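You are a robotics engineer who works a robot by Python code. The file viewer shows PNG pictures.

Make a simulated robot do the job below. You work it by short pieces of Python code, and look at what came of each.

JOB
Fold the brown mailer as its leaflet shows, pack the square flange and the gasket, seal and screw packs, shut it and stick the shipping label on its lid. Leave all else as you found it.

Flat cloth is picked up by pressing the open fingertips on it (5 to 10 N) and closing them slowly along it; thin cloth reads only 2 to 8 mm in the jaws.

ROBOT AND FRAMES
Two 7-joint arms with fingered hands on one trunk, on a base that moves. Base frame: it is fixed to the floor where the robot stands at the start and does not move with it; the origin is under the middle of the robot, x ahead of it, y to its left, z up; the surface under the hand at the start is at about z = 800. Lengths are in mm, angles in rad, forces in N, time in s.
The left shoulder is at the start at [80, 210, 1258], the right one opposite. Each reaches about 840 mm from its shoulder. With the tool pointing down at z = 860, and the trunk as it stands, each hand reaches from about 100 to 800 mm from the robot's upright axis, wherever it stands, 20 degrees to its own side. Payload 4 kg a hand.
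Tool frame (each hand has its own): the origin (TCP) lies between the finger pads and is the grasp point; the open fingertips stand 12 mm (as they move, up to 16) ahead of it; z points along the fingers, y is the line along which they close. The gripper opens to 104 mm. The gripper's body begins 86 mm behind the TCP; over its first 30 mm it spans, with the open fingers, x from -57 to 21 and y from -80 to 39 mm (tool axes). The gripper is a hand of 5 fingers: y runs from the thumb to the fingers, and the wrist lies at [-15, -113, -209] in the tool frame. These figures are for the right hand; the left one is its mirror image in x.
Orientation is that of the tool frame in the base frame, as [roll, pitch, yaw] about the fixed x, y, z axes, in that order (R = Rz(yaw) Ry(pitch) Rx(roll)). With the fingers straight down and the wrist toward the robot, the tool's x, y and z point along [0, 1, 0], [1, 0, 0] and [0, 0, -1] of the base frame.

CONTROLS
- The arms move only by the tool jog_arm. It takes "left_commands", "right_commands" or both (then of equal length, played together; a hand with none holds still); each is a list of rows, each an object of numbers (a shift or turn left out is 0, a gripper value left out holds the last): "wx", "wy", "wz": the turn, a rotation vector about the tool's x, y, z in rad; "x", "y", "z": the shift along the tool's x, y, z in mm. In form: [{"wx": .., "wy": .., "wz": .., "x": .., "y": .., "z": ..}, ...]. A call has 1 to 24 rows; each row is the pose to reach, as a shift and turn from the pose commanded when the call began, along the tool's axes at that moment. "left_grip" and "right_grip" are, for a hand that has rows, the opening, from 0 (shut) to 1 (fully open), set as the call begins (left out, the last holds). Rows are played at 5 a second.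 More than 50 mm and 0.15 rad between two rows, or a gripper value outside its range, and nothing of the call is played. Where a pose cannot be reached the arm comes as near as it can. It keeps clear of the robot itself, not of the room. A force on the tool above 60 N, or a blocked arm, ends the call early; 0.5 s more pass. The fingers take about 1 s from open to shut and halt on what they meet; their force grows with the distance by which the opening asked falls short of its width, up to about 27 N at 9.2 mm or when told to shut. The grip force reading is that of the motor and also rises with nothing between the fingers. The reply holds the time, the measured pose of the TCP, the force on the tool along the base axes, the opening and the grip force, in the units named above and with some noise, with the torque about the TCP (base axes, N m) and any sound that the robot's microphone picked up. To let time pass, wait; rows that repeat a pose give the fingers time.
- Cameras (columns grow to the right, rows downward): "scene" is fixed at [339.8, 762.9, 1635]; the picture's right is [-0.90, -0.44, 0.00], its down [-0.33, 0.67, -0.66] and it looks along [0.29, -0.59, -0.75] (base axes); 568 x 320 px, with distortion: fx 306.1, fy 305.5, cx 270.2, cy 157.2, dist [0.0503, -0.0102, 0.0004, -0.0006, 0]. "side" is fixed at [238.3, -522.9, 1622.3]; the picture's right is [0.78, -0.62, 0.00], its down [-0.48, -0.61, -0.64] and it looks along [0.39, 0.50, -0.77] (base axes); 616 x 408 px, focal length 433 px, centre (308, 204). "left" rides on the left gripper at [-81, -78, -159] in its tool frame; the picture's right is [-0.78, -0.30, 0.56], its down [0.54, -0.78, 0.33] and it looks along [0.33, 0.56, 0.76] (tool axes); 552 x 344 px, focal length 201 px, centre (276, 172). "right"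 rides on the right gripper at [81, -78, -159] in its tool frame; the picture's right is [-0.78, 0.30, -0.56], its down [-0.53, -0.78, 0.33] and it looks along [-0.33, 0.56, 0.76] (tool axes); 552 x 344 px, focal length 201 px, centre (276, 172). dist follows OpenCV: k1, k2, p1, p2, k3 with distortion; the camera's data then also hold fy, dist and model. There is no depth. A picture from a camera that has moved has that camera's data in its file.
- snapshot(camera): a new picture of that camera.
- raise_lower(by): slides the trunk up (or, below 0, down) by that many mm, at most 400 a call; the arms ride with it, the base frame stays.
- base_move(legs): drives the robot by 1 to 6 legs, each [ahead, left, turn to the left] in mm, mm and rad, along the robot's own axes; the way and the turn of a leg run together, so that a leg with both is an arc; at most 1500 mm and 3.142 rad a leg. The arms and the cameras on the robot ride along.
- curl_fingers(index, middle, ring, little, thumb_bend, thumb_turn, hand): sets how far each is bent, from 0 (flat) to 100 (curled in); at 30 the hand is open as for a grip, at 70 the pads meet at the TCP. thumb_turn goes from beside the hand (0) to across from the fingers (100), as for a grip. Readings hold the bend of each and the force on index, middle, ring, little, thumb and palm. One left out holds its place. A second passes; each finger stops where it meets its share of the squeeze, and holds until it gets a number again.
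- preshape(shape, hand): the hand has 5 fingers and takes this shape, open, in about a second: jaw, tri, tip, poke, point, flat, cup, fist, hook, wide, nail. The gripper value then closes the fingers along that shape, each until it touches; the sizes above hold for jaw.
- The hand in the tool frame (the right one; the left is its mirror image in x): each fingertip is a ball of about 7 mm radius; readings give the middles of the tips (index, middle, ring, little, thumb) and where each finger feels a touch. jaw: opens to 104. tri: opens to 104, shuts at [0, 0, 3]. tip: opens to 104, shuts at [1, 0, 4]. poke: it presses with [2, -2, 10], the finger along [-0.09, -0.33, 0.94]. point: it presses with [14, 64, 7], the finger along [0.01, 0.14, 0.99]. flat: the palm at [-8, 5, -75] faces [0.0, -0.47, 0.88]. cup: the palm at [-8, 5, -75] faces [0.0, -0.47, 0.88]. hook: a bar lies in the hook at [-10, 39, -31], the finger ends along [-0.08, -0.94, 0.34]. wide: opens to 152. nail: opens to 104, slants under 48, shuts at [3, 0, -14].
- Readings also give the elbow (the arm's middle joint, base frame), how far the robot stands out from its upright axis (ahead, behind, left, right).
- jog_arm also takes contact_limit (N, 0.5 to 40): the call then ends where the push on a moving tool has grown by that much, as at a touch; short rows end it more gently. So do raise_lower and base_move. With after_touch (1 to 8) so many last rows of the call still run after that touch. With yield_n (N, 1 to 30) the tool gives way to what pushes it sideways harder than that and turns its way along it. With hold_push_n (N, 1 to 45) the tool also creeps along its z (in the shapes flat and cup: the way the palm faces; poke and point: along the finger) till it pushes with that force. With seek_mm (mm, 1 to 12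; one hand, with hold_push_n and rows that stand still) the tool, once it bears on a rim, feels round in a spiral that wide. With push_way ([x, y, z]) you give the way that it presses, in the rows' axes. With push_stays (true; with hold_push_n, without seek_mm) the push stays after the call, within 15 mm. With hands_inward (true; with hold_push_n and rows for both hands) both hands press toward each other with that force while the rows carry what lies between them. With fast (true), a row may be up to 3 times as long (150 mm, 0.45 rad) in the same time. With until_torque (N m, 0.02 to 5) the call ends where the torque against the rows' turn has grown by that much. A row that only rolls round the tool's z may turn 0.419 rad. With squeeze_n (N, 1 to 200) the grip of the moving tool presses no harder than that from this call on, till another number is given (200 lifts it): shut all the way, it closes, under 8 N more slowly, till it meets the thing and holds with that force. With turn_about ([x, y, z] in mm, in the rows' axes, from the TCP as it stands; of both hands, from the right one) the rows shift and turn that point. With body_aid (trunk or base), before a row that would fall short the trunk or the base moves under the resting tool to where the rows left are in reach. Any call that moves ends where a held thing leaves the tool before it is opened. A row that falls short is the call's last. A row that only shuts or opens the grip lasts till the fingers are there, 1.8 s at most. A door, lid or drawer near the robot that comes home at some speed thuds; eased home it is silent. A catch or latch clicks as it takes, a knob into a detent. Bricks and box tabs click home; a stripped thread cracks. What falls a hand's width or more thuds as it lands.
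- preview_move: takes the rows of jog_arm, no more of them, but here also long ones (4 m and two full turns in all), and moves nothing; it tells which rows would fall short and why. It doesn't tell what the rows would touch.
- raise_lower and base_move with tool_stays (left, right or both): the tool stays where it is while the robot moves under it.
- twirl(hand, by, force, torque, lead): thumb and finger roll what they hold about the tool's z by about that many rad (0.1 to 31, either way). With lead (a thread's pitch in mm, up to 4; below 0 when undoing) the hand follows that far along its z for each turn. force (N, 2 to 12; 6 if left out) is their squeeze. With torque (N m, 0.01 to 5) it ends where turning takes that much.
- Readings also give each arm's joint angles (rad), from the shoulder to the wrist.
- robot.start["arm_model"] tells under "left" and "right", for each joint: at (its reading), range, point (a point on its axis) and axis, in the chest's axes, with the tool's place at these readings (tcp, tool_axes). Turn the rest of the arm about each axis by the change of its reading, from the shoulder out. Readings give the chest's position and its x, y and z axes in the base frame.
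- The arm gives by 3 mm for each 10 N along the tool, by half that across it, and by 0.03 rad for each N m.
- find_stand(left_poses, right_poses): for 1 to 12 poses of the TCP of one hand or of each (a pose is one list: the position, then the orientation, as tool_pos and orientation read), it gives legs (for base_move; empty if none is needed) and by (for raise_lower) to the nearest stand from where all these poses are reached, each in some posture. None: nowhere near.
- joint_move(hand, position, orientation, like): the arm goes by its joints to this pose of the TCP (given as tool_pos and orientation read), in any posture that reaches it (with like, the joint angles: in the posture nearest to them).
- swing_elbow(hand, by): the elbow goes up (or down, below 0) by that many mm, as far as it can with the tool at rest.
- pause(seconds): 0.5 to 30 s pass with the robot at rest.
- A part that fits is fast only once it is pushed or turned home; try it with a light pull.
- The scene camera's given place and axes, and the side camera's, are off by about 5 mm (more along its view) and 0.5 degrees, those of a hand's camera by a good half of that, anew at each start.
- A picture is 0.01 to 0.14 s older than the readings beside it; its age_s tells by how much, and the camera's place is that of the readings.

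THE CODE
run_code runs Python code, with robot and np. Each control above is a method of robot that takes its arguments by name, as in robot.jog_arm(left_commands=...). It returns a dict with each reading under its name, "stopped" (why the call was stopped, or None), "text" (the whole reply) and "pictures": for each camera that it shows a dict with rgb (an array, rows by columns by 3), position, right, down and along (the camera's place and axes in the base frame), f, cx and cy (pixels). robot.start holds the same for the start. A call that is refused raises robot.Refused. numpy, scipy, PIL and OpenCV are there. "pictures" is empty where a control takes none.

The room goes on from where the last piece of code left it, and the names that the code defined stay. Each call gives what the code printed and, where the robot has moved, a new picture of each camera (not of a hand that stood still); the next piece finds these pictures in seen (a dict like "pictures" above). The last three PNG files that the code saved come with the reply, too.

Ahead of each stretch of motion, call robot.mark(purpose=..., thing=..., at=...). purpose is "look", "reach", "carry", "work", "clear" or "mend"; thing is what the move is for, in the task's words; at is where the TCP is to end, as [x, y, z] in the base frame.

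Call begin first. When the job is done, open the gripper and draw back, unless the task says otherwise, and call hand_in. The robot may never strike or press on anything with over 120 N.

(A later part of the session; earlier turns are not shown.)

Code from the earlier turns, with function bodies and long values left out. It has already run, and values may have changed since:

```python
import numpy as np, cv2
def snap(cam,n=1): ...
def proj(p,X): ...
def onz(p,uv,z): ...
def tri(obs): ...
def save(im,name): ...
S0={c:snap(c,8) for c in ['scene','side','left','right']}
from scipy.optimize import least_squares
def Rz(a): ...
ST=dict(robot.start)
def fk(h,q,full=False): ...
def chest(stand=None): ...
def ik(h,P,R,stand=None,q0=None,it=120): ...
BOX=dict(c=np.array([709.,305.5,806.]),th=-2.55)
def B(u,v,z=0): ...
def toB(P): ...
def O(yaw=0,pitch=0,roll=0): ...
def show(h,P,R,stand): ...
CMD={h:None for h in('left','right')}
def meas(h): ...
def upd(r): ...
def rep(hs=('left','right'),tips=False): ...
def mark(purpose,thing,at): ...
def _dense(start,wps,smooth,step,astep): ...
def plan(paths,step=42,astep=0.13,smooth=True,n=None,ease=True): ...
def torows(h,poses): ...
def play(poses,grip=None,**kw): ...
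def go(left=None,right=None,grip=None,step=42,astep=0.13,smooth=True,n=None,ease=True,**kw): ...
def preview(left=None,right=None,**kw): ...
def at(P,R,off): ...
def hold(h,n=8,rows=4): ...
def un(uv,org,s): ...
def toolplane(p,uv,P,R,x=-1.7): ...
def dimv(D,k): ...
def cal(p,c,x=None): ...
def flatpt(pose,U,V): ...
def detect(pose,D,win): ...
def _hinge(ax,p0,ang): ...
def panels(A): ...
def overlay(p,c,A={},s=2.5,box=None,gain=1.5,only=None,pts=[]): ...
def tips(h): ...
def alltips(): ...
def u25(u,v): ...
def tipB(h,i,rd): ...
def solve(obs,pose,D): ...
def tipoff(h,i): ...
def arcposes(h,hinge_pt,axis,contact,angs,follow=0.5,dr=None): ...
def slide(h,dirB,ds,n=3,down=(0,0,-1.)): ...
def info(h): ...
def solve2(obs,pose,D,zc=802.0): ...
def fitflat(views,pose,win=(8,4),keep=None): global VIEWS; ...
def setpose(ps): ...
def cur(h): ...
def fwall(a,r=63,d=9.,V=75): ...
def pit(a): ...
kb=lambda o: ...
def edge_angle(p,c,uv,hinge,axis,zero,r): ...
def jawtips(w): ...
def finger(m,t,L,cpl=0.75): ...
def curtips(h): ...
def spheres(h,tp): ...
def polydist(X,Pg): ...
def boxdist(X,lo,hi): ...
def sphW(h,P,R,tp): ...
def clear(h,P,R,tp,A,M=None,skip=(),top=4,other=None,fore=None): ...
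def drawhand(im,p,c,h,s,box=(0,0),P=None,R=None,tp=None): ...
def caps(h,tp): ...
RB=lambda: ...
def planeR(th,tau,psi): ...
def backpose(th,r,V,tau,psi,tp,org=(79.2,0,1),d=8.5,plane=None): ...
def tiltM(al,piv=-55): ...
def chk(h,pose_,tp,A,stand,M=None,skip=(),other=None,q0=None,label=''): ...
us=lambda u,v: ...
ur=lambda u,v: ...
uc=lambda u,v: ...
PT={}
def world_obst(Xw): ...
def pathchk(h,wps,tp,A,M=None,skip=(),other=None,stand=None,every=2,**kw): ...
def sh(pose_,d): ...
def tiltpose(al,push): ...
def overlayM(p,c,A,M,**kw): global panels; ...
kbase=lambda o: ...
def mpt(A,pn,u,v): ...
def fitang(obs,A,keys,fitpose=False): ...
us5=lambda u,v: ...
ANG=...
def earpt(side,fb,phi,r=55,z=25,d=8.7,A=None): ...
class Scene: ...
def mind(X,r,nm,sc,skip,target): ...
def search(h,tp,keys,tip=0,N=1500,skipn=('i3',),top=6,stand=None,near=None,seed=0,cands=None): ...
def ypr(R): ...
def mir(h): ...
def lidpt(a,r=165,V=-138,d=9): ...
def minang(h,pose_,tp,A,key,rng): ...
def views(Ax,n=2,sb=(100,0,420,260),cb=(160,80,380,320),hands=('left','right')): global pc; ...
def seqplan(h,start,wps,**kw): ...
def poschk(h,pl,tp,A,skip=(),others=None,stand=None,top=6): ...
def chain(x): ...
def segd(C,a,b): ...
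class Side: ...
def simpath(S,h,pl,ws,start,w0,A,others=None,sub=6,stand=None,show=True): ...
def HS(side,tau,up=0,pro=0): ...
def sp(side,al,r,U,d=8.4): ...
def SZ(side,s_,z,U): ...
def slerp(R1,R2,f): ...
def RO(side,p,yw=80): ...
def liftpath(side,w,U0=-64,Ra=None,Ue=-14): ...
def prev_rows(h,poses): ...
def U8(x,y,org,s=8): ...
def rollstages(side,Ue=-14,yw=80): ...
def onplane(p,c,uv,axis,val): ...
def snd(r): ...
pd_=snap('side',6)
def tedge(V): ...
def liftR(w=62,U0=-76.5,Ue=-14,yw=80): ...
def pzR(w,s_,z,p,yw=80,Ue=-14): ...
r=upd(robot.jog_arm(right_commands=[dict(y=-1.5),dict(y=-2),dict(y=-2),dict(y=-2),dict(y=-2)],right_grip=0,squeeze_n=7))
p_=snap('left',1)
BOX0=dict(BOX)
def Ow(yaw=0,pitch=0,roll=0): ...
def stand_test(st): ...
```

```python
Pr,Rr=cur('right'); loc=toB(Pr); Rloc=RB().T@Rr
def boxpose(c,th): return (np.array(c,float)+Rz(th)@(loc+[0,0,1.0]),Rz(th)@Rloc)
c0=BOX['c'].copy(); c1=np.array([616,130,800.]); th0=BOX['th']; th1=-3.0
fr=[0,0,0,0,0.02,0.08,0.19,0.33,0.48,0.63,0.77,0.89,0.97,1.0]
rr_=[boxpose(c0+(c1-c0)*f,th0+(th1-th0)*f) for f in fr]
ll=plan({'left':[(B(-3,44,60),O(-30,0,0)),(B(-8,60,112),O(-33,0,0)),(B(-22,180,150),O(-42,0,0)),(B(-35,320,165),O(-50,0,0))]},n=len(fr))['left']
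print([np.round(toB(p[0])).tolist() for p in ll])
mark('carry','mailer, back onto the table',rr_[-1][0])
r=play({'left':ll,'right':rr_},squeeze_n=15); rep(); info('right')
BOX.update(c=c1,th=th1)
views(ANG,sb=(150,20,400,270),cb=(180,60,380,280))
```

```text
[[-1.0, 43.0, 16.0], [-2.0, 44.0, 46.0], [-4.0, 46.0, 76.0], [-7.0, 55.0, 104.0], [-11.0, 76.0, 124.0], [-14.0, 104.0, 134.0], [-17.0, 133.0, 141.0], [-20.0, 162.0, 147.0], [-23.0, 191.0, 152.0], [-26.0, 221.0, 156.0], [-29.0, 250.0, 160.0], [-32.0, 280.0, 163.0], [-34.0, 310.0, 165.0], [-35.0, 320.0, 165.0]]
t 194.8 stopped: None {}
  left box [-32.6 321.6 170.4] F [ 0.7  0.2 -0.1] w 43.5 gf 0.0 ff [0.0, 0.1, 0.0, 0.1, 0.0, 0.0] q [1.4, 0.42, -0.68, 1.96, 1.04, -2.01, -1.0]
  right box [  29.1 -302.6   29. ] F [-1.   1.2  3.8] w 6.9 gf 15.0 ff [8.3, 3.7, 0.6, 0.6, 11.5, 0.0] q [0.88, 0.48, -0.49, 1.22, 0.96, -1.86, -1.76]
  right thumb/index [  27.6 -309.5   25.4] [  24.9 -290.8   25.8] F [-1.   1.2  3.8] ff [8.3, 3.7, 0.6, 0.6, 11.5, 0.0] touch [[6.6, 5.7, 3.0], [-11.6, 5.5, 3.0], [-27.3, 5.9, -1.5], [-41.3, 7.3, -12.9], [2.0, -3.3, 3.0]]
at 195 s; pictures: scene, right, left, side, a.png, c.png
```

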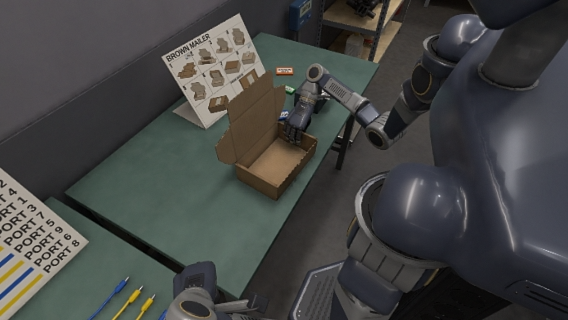

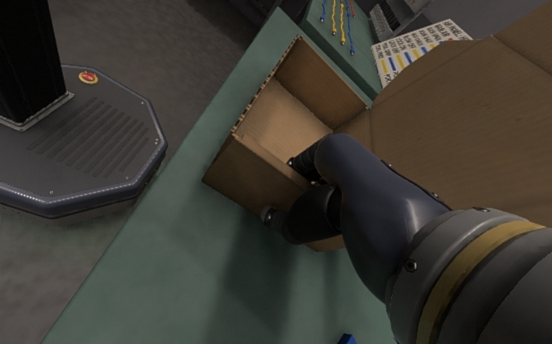

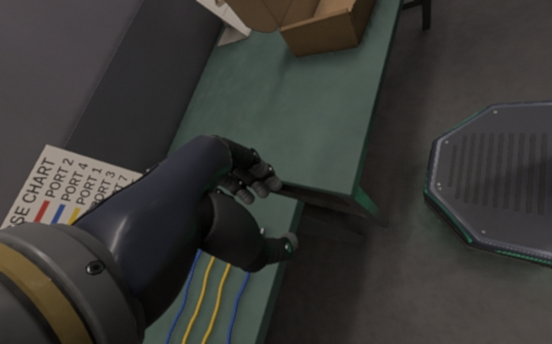

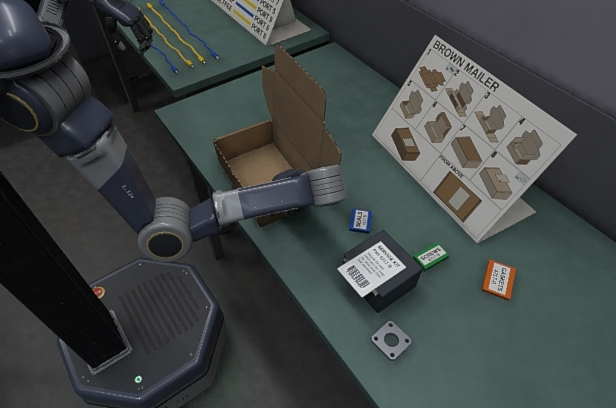

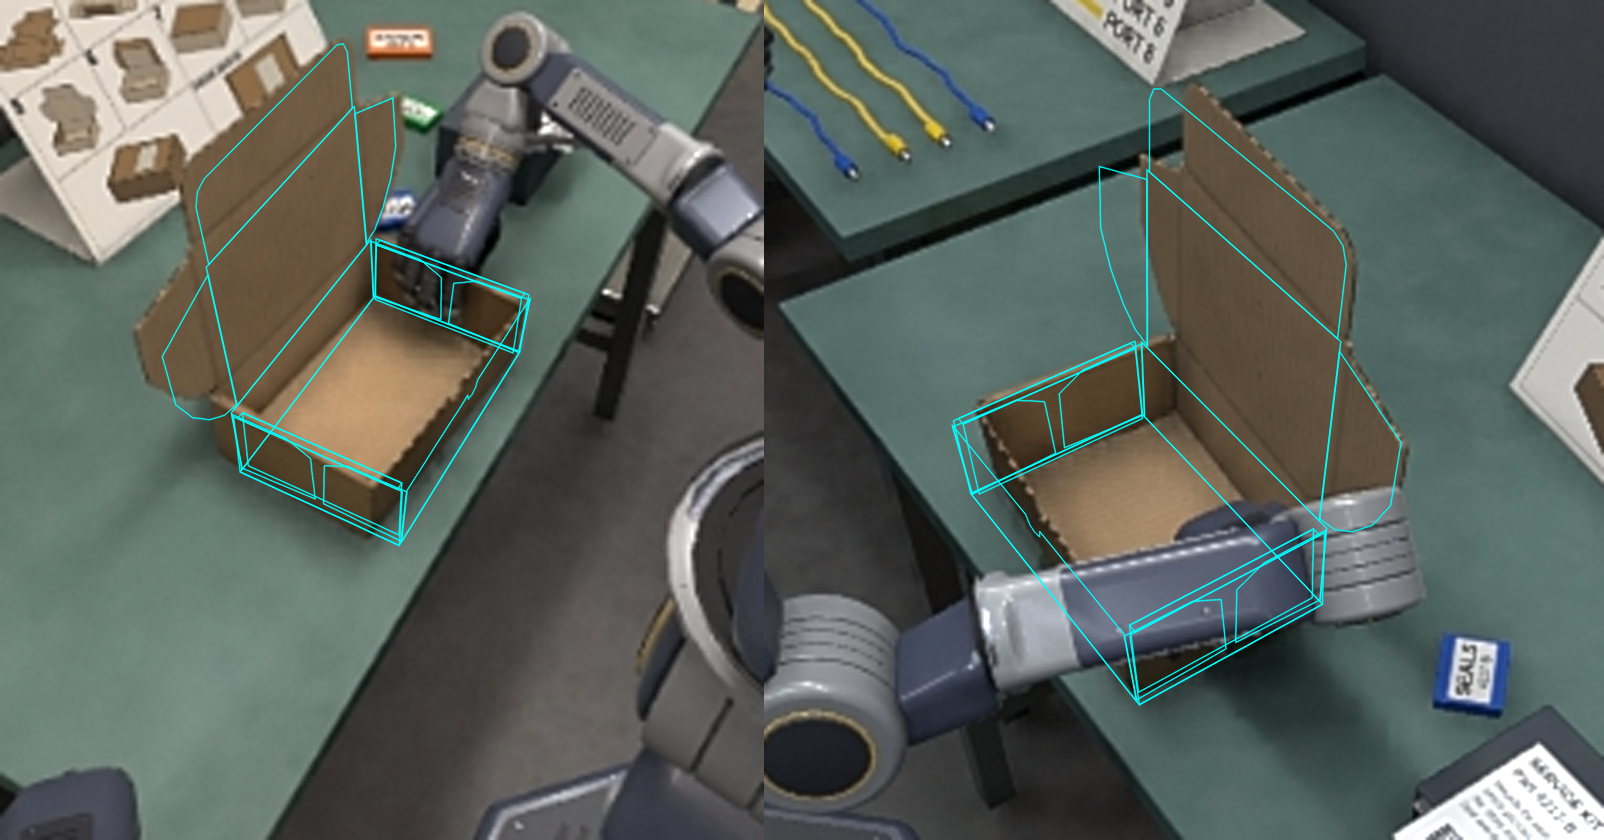

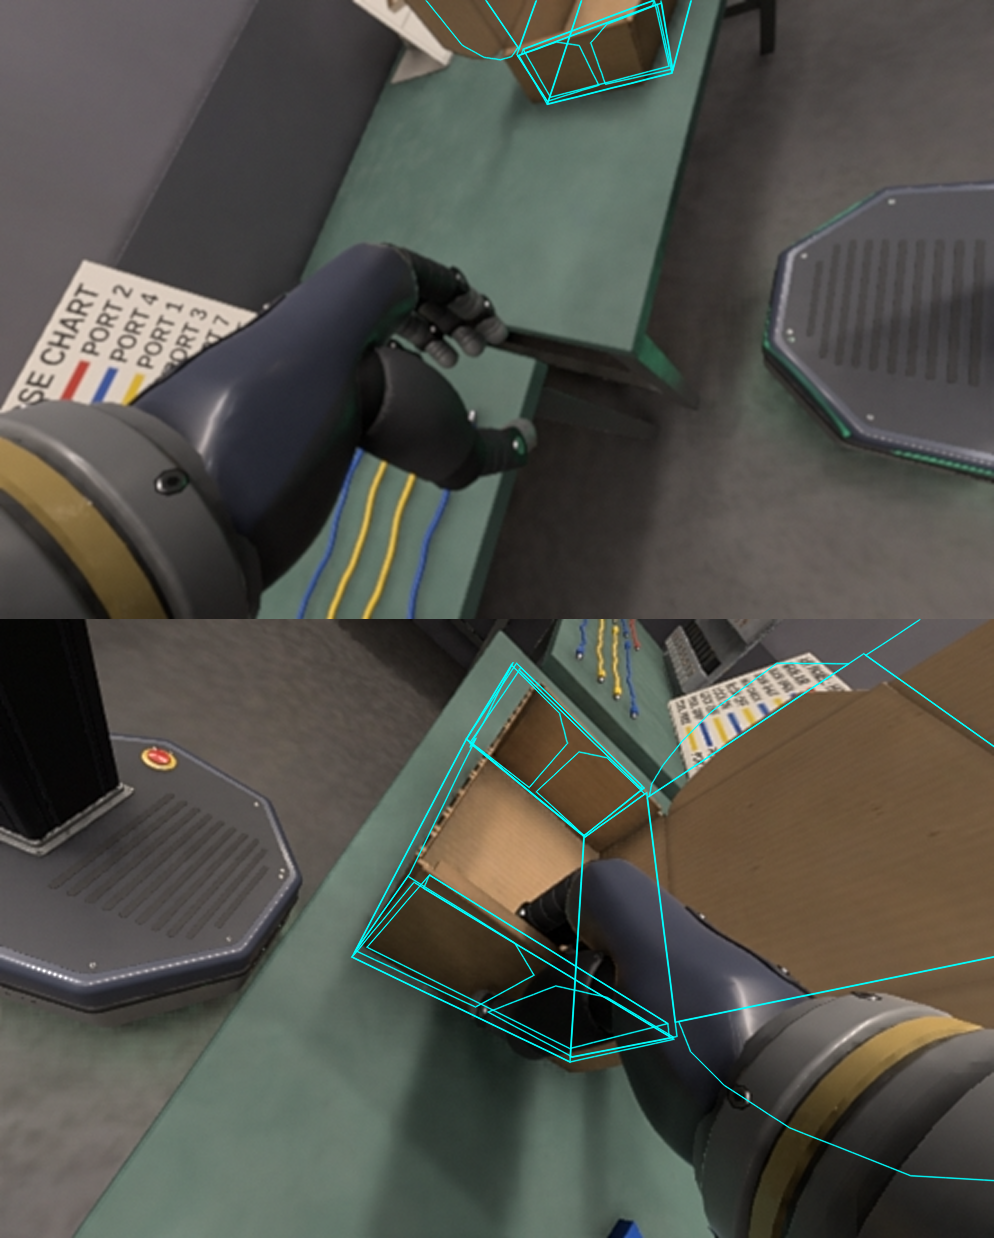

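```python
Pr,Rr=cur('right')
w=[(Pr+[0,3,30],Rr),(Pr+[0,4,72],Rr),(np.array([570,-22,925.]),Ow(48)),(np.array([520,-57,930.]),Ow(-2))]
pl=plan({'right':w},step=36,astep=.14)['right']; pl=[(Pr+[0,2,2],Rr)]+pl
mark('clear','mailer',pl[-1][0])
r=play({'right':pl},grip={'right':0.45},squeeze_n=200); rep(); snd(r)
pc={c:snap(c,4) for c in ('scene','side','right')}
a=overlay(pc['scene'],'scene',None,s=7,box=(205,65,335,210),gain=1.4); b=overlay(pc['side'],'side',None,s=5.5,box=(200,40,370,225),gain=1.4)
save(np.hstack([a[:1010],b[:1010]]),'a.png'); save(overlay(pc['right'],'right',None,s=2.5,gain=1.5),'b.png')
```

```text
t 198.1 stopped: None {'heard': 'click, click'}
  left box [-98.3 497.4 168.5] F [-0.5  0.1 -0.3] w 43.5 gf 0.1 ff [0.1, 0.0, 0.0, 0.1, 0.0, 0.1] q [1.4, 0.41, -0.68, 1.96, 1.03, -2.01, -1.0]
  right box [ -85.8 -191.4  131.6] F [ 0.3 -0.1 -0.7] w 45.1 gf 0.1 ff [0.0, 0.0, 0.0, 0.0, 0.0, 0.1] q [1.21, 0.02, -0.39, 2.15, 0.47, -1.68, -0.66]
sound: ['heard: click, click']
at 198 s; pictures: scene, right, side, a.png, b.png
```

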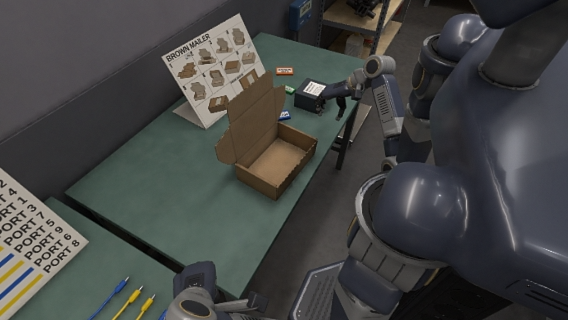

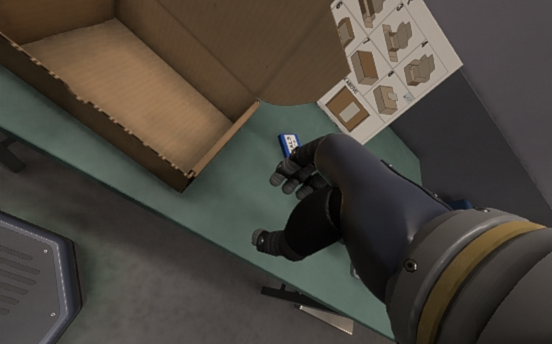

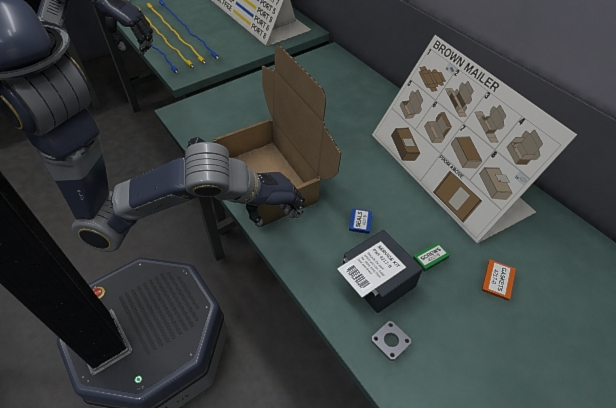

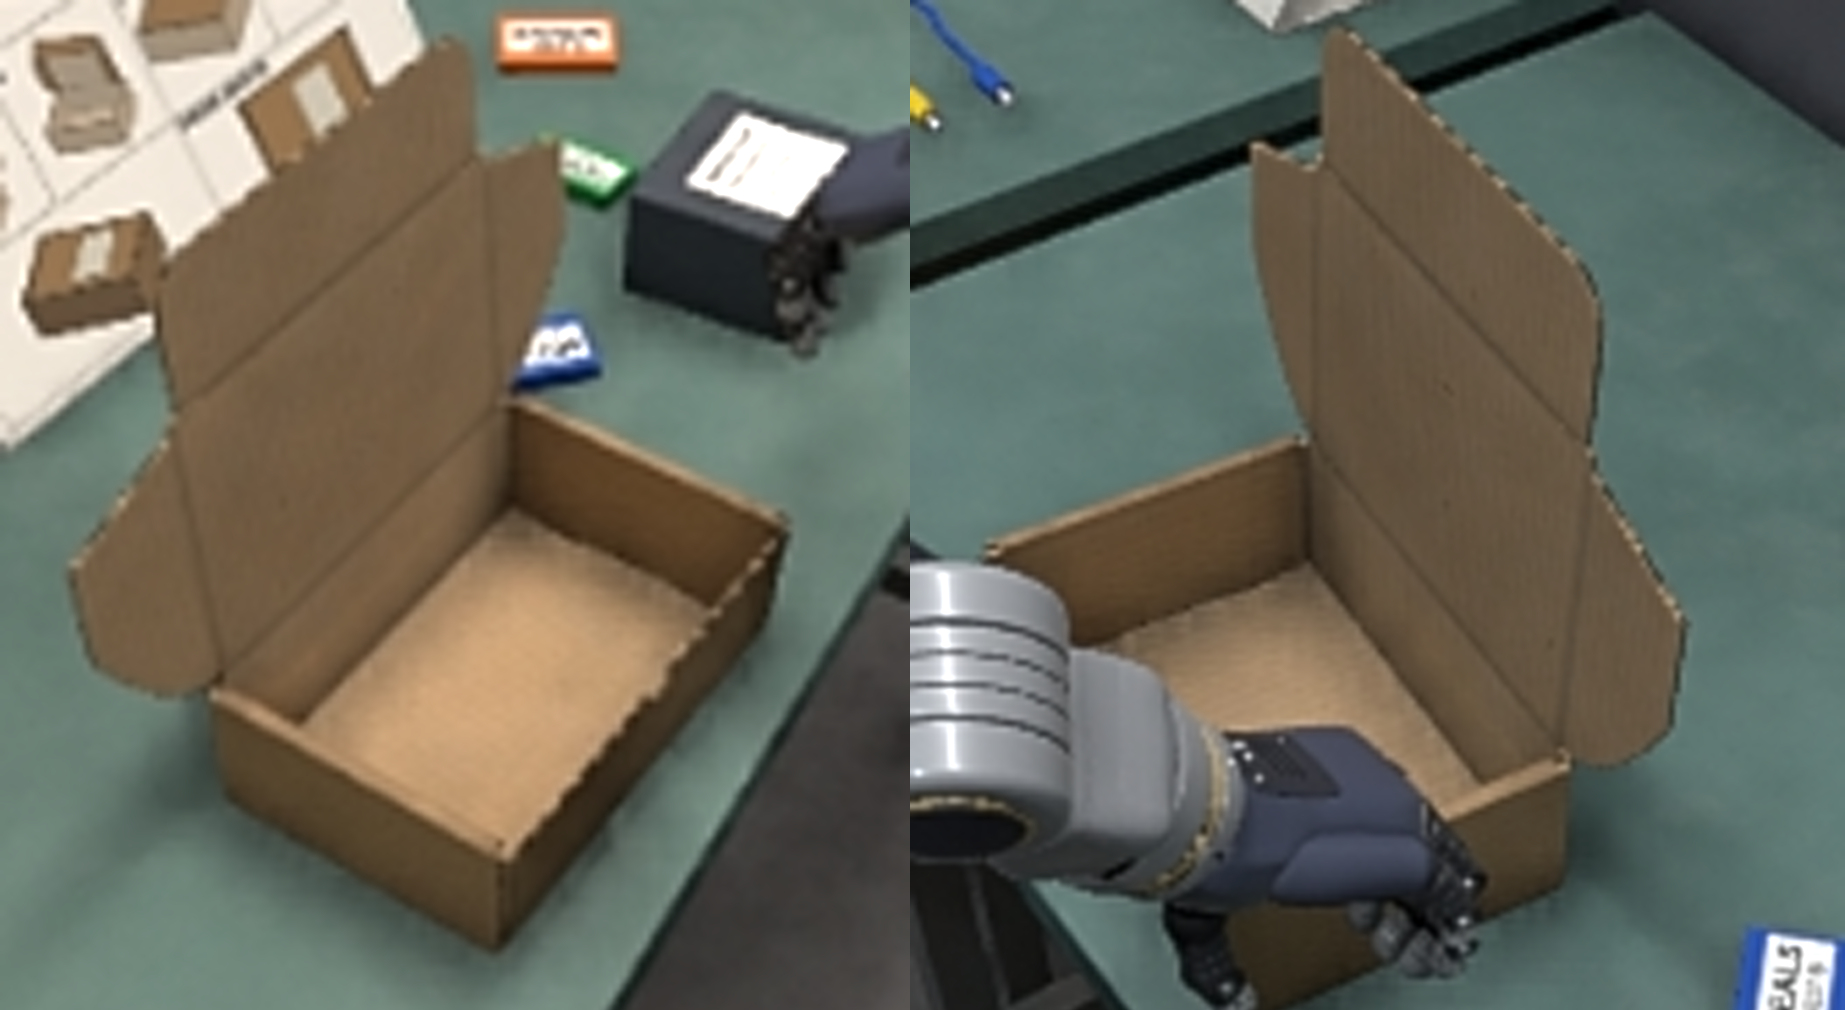

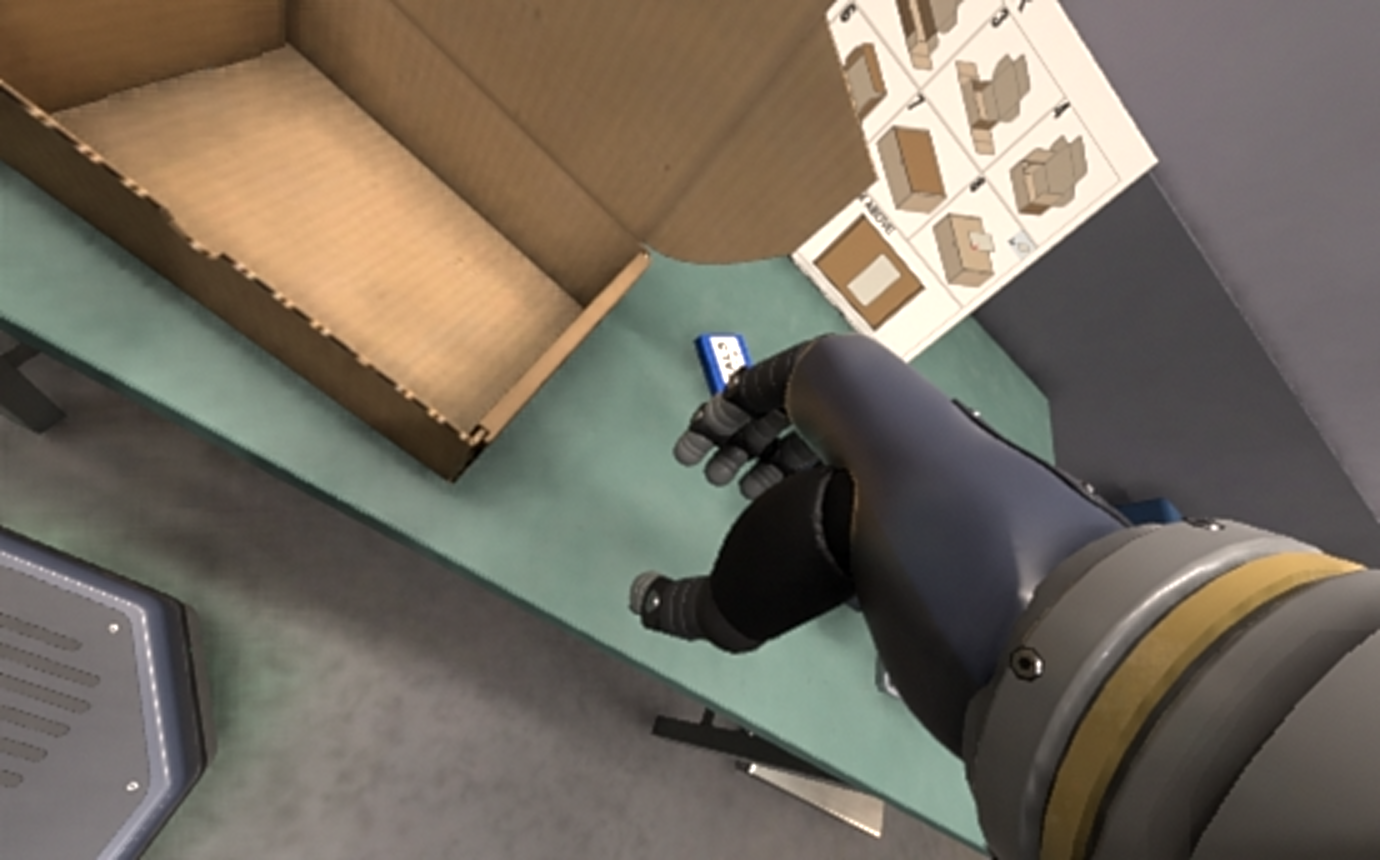

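```python
def fitbox(obs):
    old=dict(BOX)
    def res(x):
        BOX.update(c=np.array([x[0],x[1],800.]),th=x[2]); return np.concatenate([proj(cal(p,c),B(*X))-uv for c,p,X,uv in obs])
    s=least_squares(res,[old['c'][0],old['c'][1],old['th']],loss='soft_l1'); res(s.x); print(s.x.round(1),np.round(s.fun,1).tolist())
sc=lambda x,y:U8(x,y,(205,65),7); sd=lambda x,y:U8(x-910,y,(200,40),5.5); rc=lambda x,y:U8(x,y,(0,0),2.5)
fitbox([('scene',pc['scene'],(-80.6,127.4,0),sc(497,953)),('scene',pc['scene'],(80.6,127.4,0),sc(226,795)),('scene',pc['scene'],(-80.6,-127.4,0),sc(770,612)),('scene',pc['scene'],(77.8,-117.3,3),sc(512,505)),
        ('side',pc['side'],(77.8,117.3,3),sd(1310,562)),('side',pc['side'],(80.6,-127.4,0),sd(1565,882)),('right',pc['right'],(-80.6,-127.4,0),rc(455,484)),('right',pc['right'],(77.8,117.3,3),rc(288,44))])
ANG=fitang([('scene',pc['scene'],'lid',310.7,114.4,sc(177,412)),('scene',pc['scene'],'lid',310.7,-114.4,sc(480,160)),('side',pc['side'],'lid',310.7,114.4,sd(1322,168)),('side',pc['side'],'lid',310.7,-114.4,sd(1590,450)),('right',pc['right'],'b',156,-114.4,rc(645,243)),('side',pc['side'],'b',156,114.4,sd(1308,440))],ANG,['b','lid'])
x,y,hd=ST['robot x, y, heading']; d=Rz(-np.degrees(hd))@np.array([250-x,0-y,0]); print(d)
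mark('reach','square flange',[577,-369,930])
r=upd(robot.base_move(legs=[[float(d[0]),float(d[1]),-0.01]])); rep(); print(ST['robot x, y, heading'],meas('right')[0],meas('left')[0])
CMD['left']=CMD['right']=None
pc={c:snap(c,4) for c in ('scene','side','right')}
save(overlay(pc['right'],'right',None,s=2.5,gain=1.5),'b.png')
```

```text
[632.4 128.5  -8.7] [-0.4, 0.1, -0.6, 0.1, -0.3, 0.8, -0.7, -0.2, 1.3, 0.4, 0.9, 1.3, 0.0, 0.5, -1.0, 0.1]
{'b': 89.2, 'lid': -3.5} [] res [-0.9, 1.2, 0.6, -1.6, -0.5, -1.3, 0.5, 2.1, -4.0, -0.4, 1.4, 1.7]
[  72.1 -309.3    0. ]
t 200.4 stopped: None {}
  left box [-56.5 186.  168.6] F [0.6 0.8 0.8] w 43.5 gf 0.1 ff [0.1, 0.0, 0.0, 0.0, 0.0, 0.0] q [1.4, 0.41, -0.68, 1.96, 1.03, -2.01, -1.0]
  right box [  18.2 -499.1  134. ] F [-0.2 -0.3  0.2] w 45.1 gf 0.0 ff [0.0, 0.1, 0.0, 0.1, 0.0, 0.0] q [1.21, 0.02, -0.39, 2.15, 0.47, -1.68, -0.66]
[246.1, 3.2, -0.049] [ 574.5 -367.6  934. ] [604.8 320.9 968.6]
at 200 s; pictures: scene, right, left, side, b.png
```

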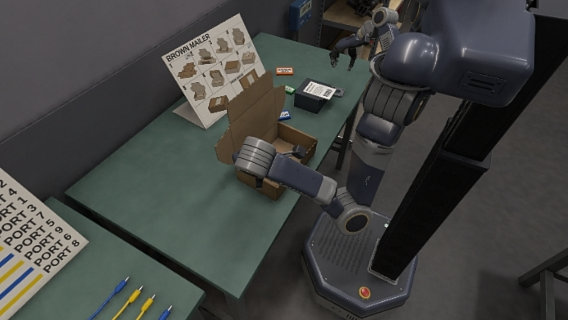

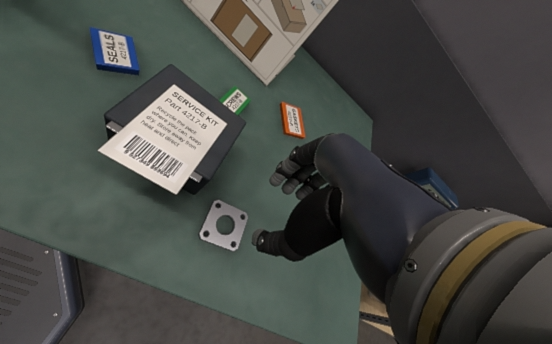

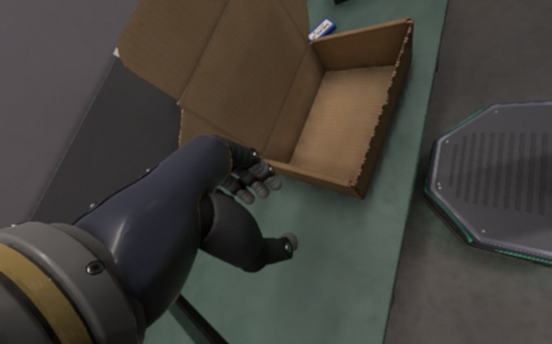

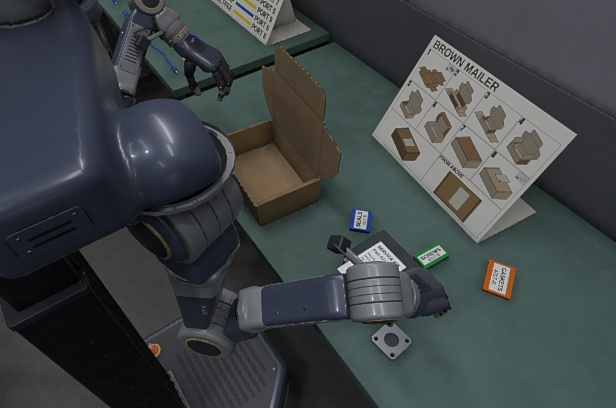

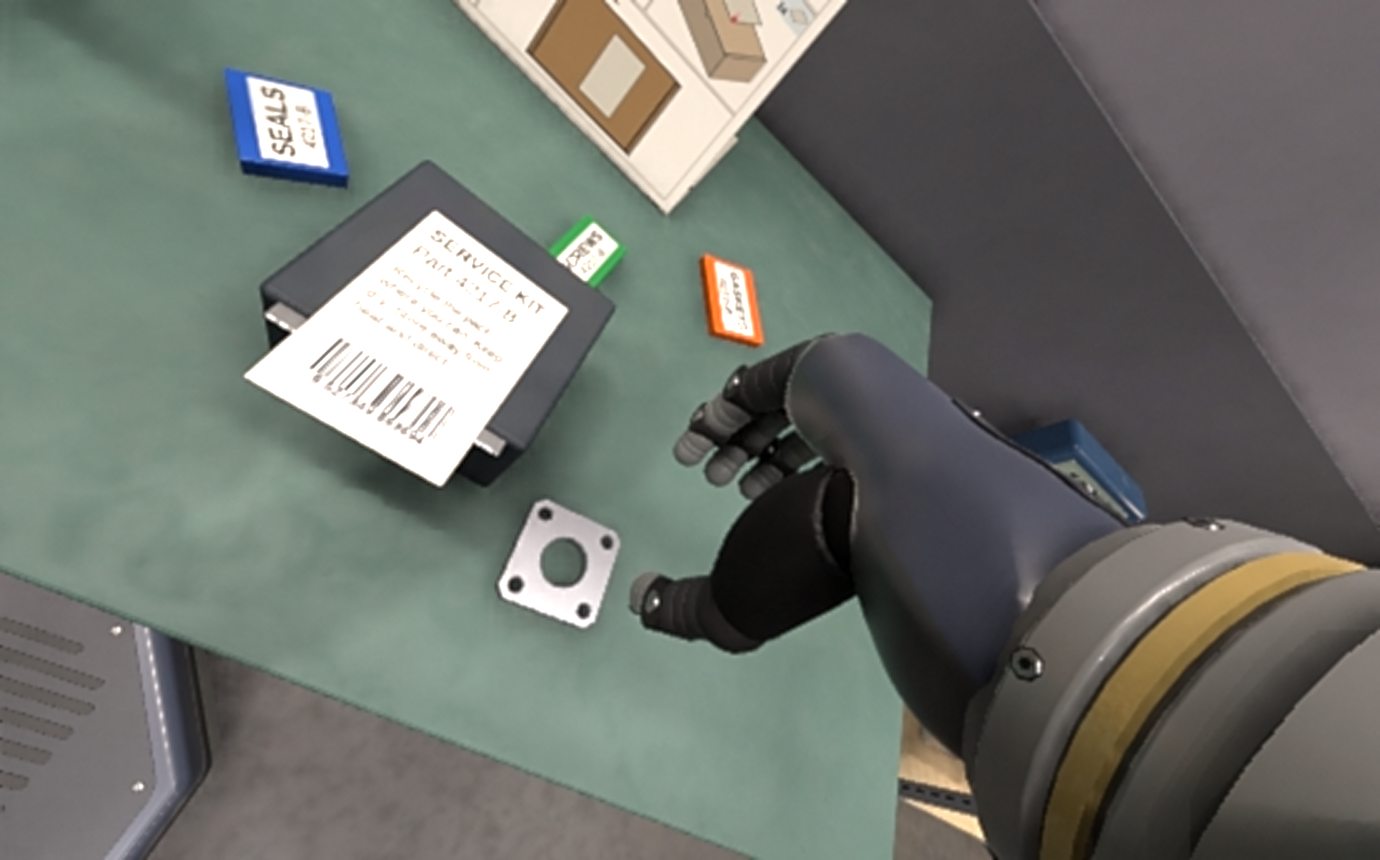

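```python
PR1=snap('right',10)
print({k:(np.round(v,1).tolist() if hasattr(v,'shape') else v) for k,v in PT.items()})
a=overlay(PR1,'right',None,s=14,box=(192,192,256,258),gain=1.2); b=overlay(S0['side'] if isinstance(S0,dict) and 'side' in S0 else pd_,'side',None,s=18,box=(366,314,418,366),gain=1.2)
save(np.hstack([a[:920],b[:920]]),'a.png')
save(overlay(PR1,'right',None,s=7,box=(85,20,315,205),gain=1.05),'b.png')
```

```text
{'hBL': [708.1, -199.5, 872.1], 'hBR': [700.9, -317.6, 873.1], 'hFL': [601.8, -193.8, 872.0], 'hFR': [598.8, -310.2, 864.7], 'hFRb': [597.9, -310.6, 798.5], 'lBL': [681.6, -218.6, 876.0], 'lBR': [675.8, -296.3, 877.5], 'lFL': [568.3, -210.1, 871.5], 'lFR': [564.6, -289.5, 869.9], 'barL': [596.5, -200.0, 866.4], 'barR': [589.8, -301.2, 870.6], 'fl': [576.6, -368.7, 803.5], 'fl1': [597.1, -346.5, 803.6], 'fl2': [599.1, -389.1, 803.6], 'fl3': [556.3, -390.8, 804.1], 'fl4': [554.9, -348.1, 803.0], 'se1': [733.2, -81.7, 812.3], 'se2': [769.2, -115.3, 809.1], 'se3': [723.6, -155.1, 805.7], 'se4': [690.0, -119.5, 806.4], 'ga1': [876.6, -374.3, 807.4], 'ga2': [902.8, -424.8, 809.5], 'ga3': [831.7, -460.7, 808.0], 'ga4': [807.5, -410.3, 803.0], 'sc1': [819.3, -275.4, 812.0], 'sc2': [815.8, -313.5, 810.4]}
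at 200 s; pictures: a.png, b.png
```

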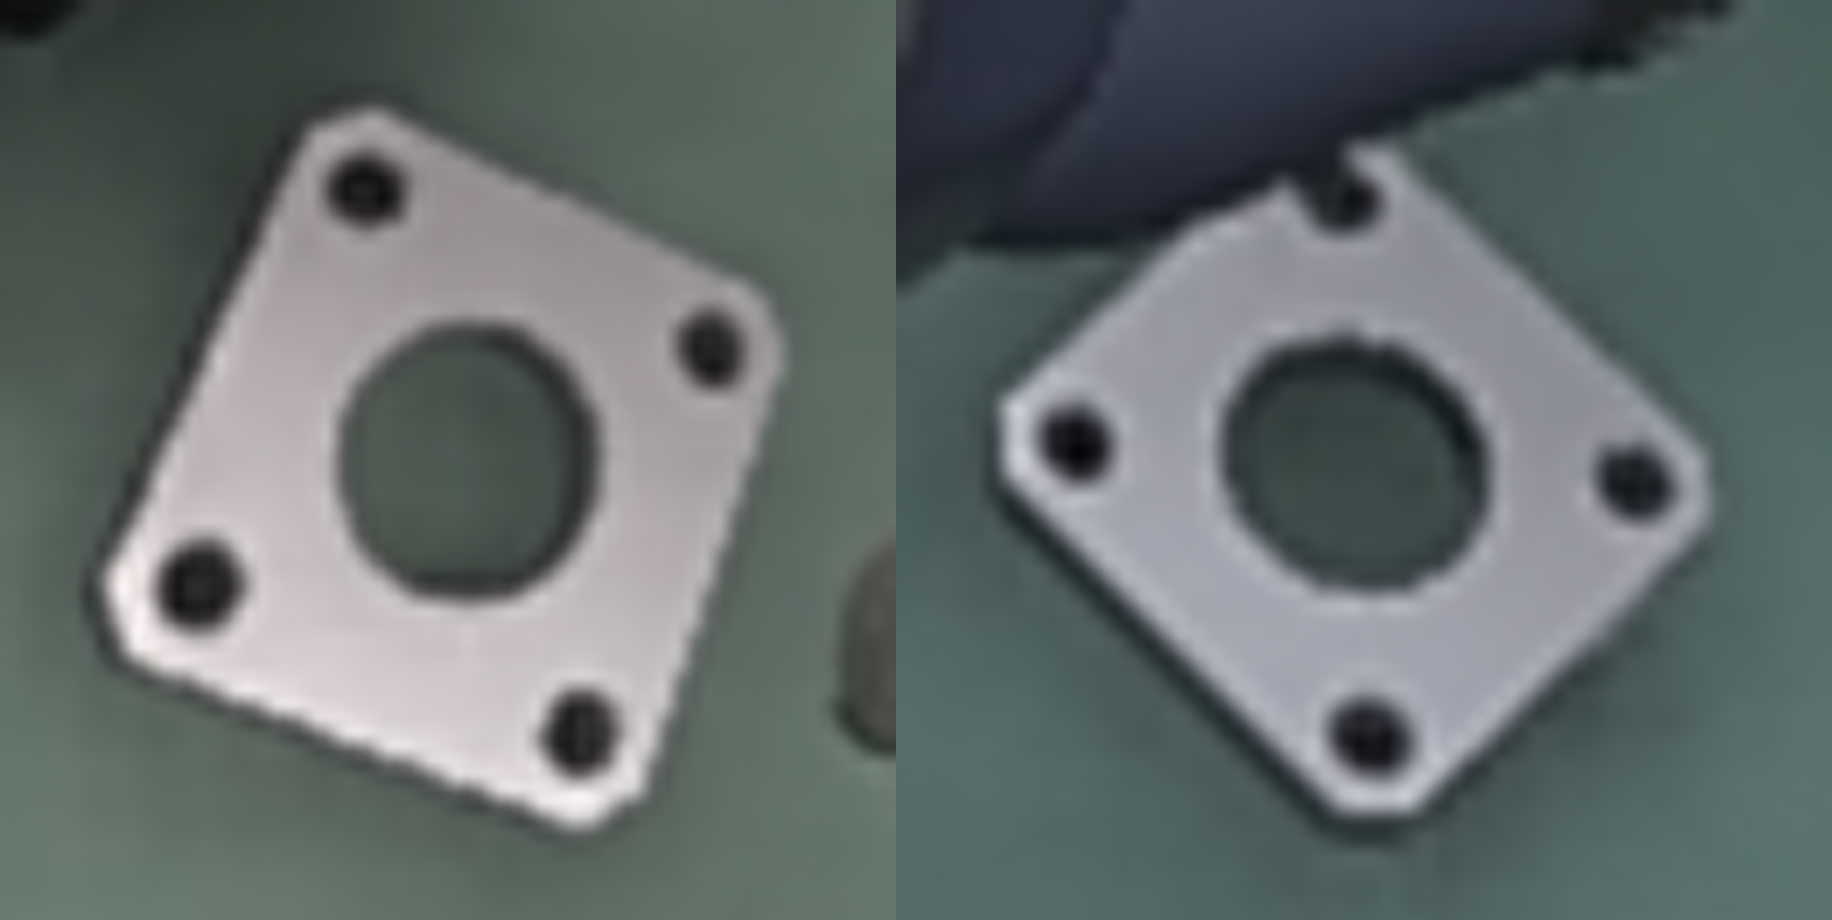

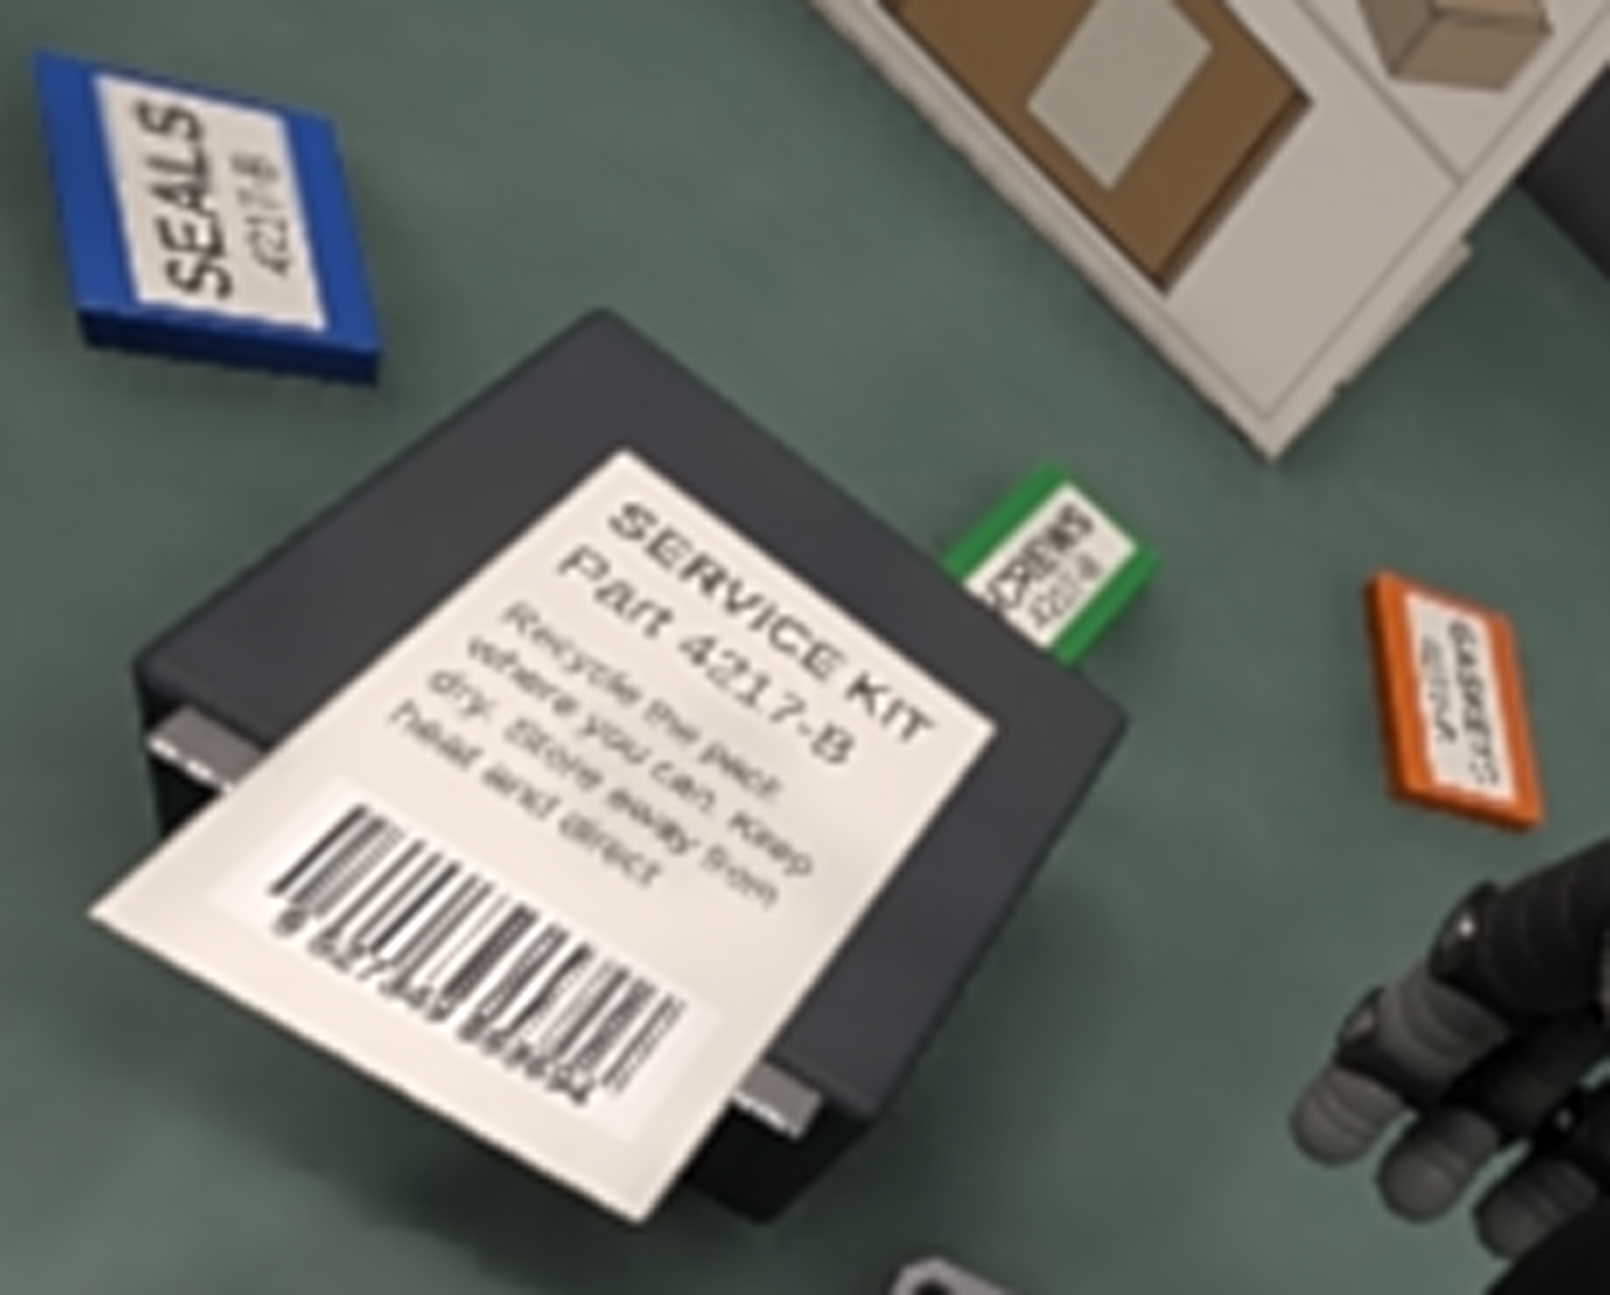

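```python
q=cal(PR1,'right'); f1=lambda x,y:U8(x,y,(192,192),14); f2=lambda x,y:U8(x,y,(85,20),7)
ps0=cal(S0['side'],'side'); g1=lambda x,y:U8(x-896,y,(366,314),18)
for nm_,a_,b_ in (('fl1',(366,190),(1342,198)),('fl2',(711,349),(1636,483)),('fl3',(580,733),(1371,737)),('fl4',(199,585),(1076,443))):
    print(nm_,onz(q,f1(*a_),804.5).round(1),onz(ps0,g1(*b_),804.5).round(1),tri([(q,f1(*a_)),(ps0,g1(*b_))]))
for xy in ((305,130),(380,104),(757,283),(786,345),(647,792),(585,832),(125,655),(102,578),(335,462),(598,462),(468,320),(468,604)): print(onz(q,f1(*xy),804.5).round(1),end=' ')
print()
# thickness from the side face seen in the side camera and the bore in the hand camera
def vheight(q,top,bot):
    X=onz(q,bot,800); 
    f=lambda h:np.linalg.norm(proj(q,X+[0,0,h])-top); hs=np.arange(0,20,.1); h=hs[np.argmin([f(h) for h in hs])]; return X.round(1),round(h,1),round(f(h),2)
print('flange',vheight(ps0,g1(1340,812),g1(1345,842)),vheight(q,f1(598,470),f1(566,465)))
print('seals',vheight(q,f2(77,308),f2(86,348)),vheight(q,f2(383,348),f2(376,388)))
for nm_,z,pts in (('seals',812,((32,48),(330,116),(383,348),(77,308))),('gask',809,((1380,570),(1511,615),(1545,824),(1402,790))),('screw',811,((1050,463),(1162,552))),('label',875,((624,448),(998,724),(641,1226),(88,914))),('holder',873,((604,308),(1130,718),(872,1116),(136,662))),('bar',871,((145,742),(800,1137)))):
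    print(nm_,[onz(q,f2(*p),z).round(1).tolist() for p in pts])
```

```text
fl1 [ 596.2 -345.8  804.5] [ 596.8 -346.9  804.5] (array([ 597.3, -346.3,  802.4]), [0.27616382501796555, 0.22040677189604804])
fl2 [ 597.6 -388.3  804.5] [ 598.3 -389.5  804.5] (array([ 598.7, -389.2,  802.6]), [0.2744005888437063, 0.23962377755443634])
fl3 [ 555.2 -390.4  804.5] [ 556.  -391.2  804.5] (array([ 555.9, -390.9,  803.6]), [0.38413559972979605, 0.2922437215024939])
fl4 [ 553.5 -347.8  804.5] [ 554.1 -348.7  804.5] (array([ 554.2, -348.3,  803.2]), [0.3424408003372031, 0.2353630665727816])
[ 599.  -337.2  804.5] [ 605.2 -343.1  804.5] [ 606.9 -390.6  804.5] [ 602.  -396.6  804.5] [ 552.5 -399.6  804.5] [ 546.6 -394.8  804.5] [ 545.1 -344.3  804.5] [ 550.6 -339.   804.5] [ 569.5 -355.   804.5] [ 581.  -381.1  804.5] [ 588.6 -361.6  804.5] [ 562.3 -373.8  804.5] 
flange (array([ 547.6, -396.6,  800. ]), np.float64(7.1), np.float64(0.92)) (array([ 580.5, -379.3,  800. ]), np.float64(7.5), np.float64(1.06))
seals (array([ 689.6, -119.3,  800. ]), np.float64(10.5), np.float64(0.31)) (array([ 720. , -154.7,  800. ]), np.float64(11.9), np.float64(0.72))
seals [[733.9, -81.0, 812.0], [765.1, -116.7, 812.0], [720.6, -155.3, 812.0], [688.3, -120.0, 812.0]]
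gask [[875.0, -373.5, 809.0], [901.2, -423.3, 809.0], [827.0, -458.6, 809.0], [799.7, -406.7, 809.0]]
screw [[817.6, -273.7, 811.0], [816.6, -311.2, 811.0]]
label [[682.4, -217.5, 875.0], [678.4, -294.1, 875.0], [562.6, -287.6, 875.0], [567.7, -211.0, 875.0]]
holder [[708.6, -199.4, 873.0], [701.2, -315.8, 873.0], [595.9, -308.9, 873.0], [602.7, -192.9, 873.0]]
bar [[593.8, -199.9, 871.0], [587.7, -300.9, 871.0]]
at 200 s; pictures: none, as the robot has not moved
```

```python
FLG=np.array([576.3,-368.5,802.5]); Rf=Ow(2,-0.8)
Pg=np.array([FLG[0],FLG[1]+4.5,815.0])
mark('reach','square flange',Pg-[0,0,4])
r=go(right=[(Pg+[0,0,45],Rf),(Pg,Rf)],grip={'right':0.73},step=36); rep(('right',),tips=False); print(meas('right')[0],ST['right_fingertips'])
p_=snap('right',6); save(overlay(p_,'right',None,s=8,box=(200,130,350,280),gain=1.5),'a.png')
```

```text
t 202.3 stopped: None {}
  right box [  20.4 -497.6   13.8] F [ 0.5 -0.  -1.3] w 78.7 gf 0.1 ff [0.0, 0.0, 0.0, 0.0, 0.1, 0.1] q [1.2, -0.16, -0.32, 1.86, 0.48, -1.35, -1.0]
[ 576.9 -366.4  813.8] [[6.5, 44.2, 4.5], [-10.5, 45.3, 4.0], [-27.9, 44.9, 0.0], [-42.0, 44.5, -13.4], [-0.5, -46.3, 3.3]]
at 202 s; pictures: scene, right, side, a.png
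```

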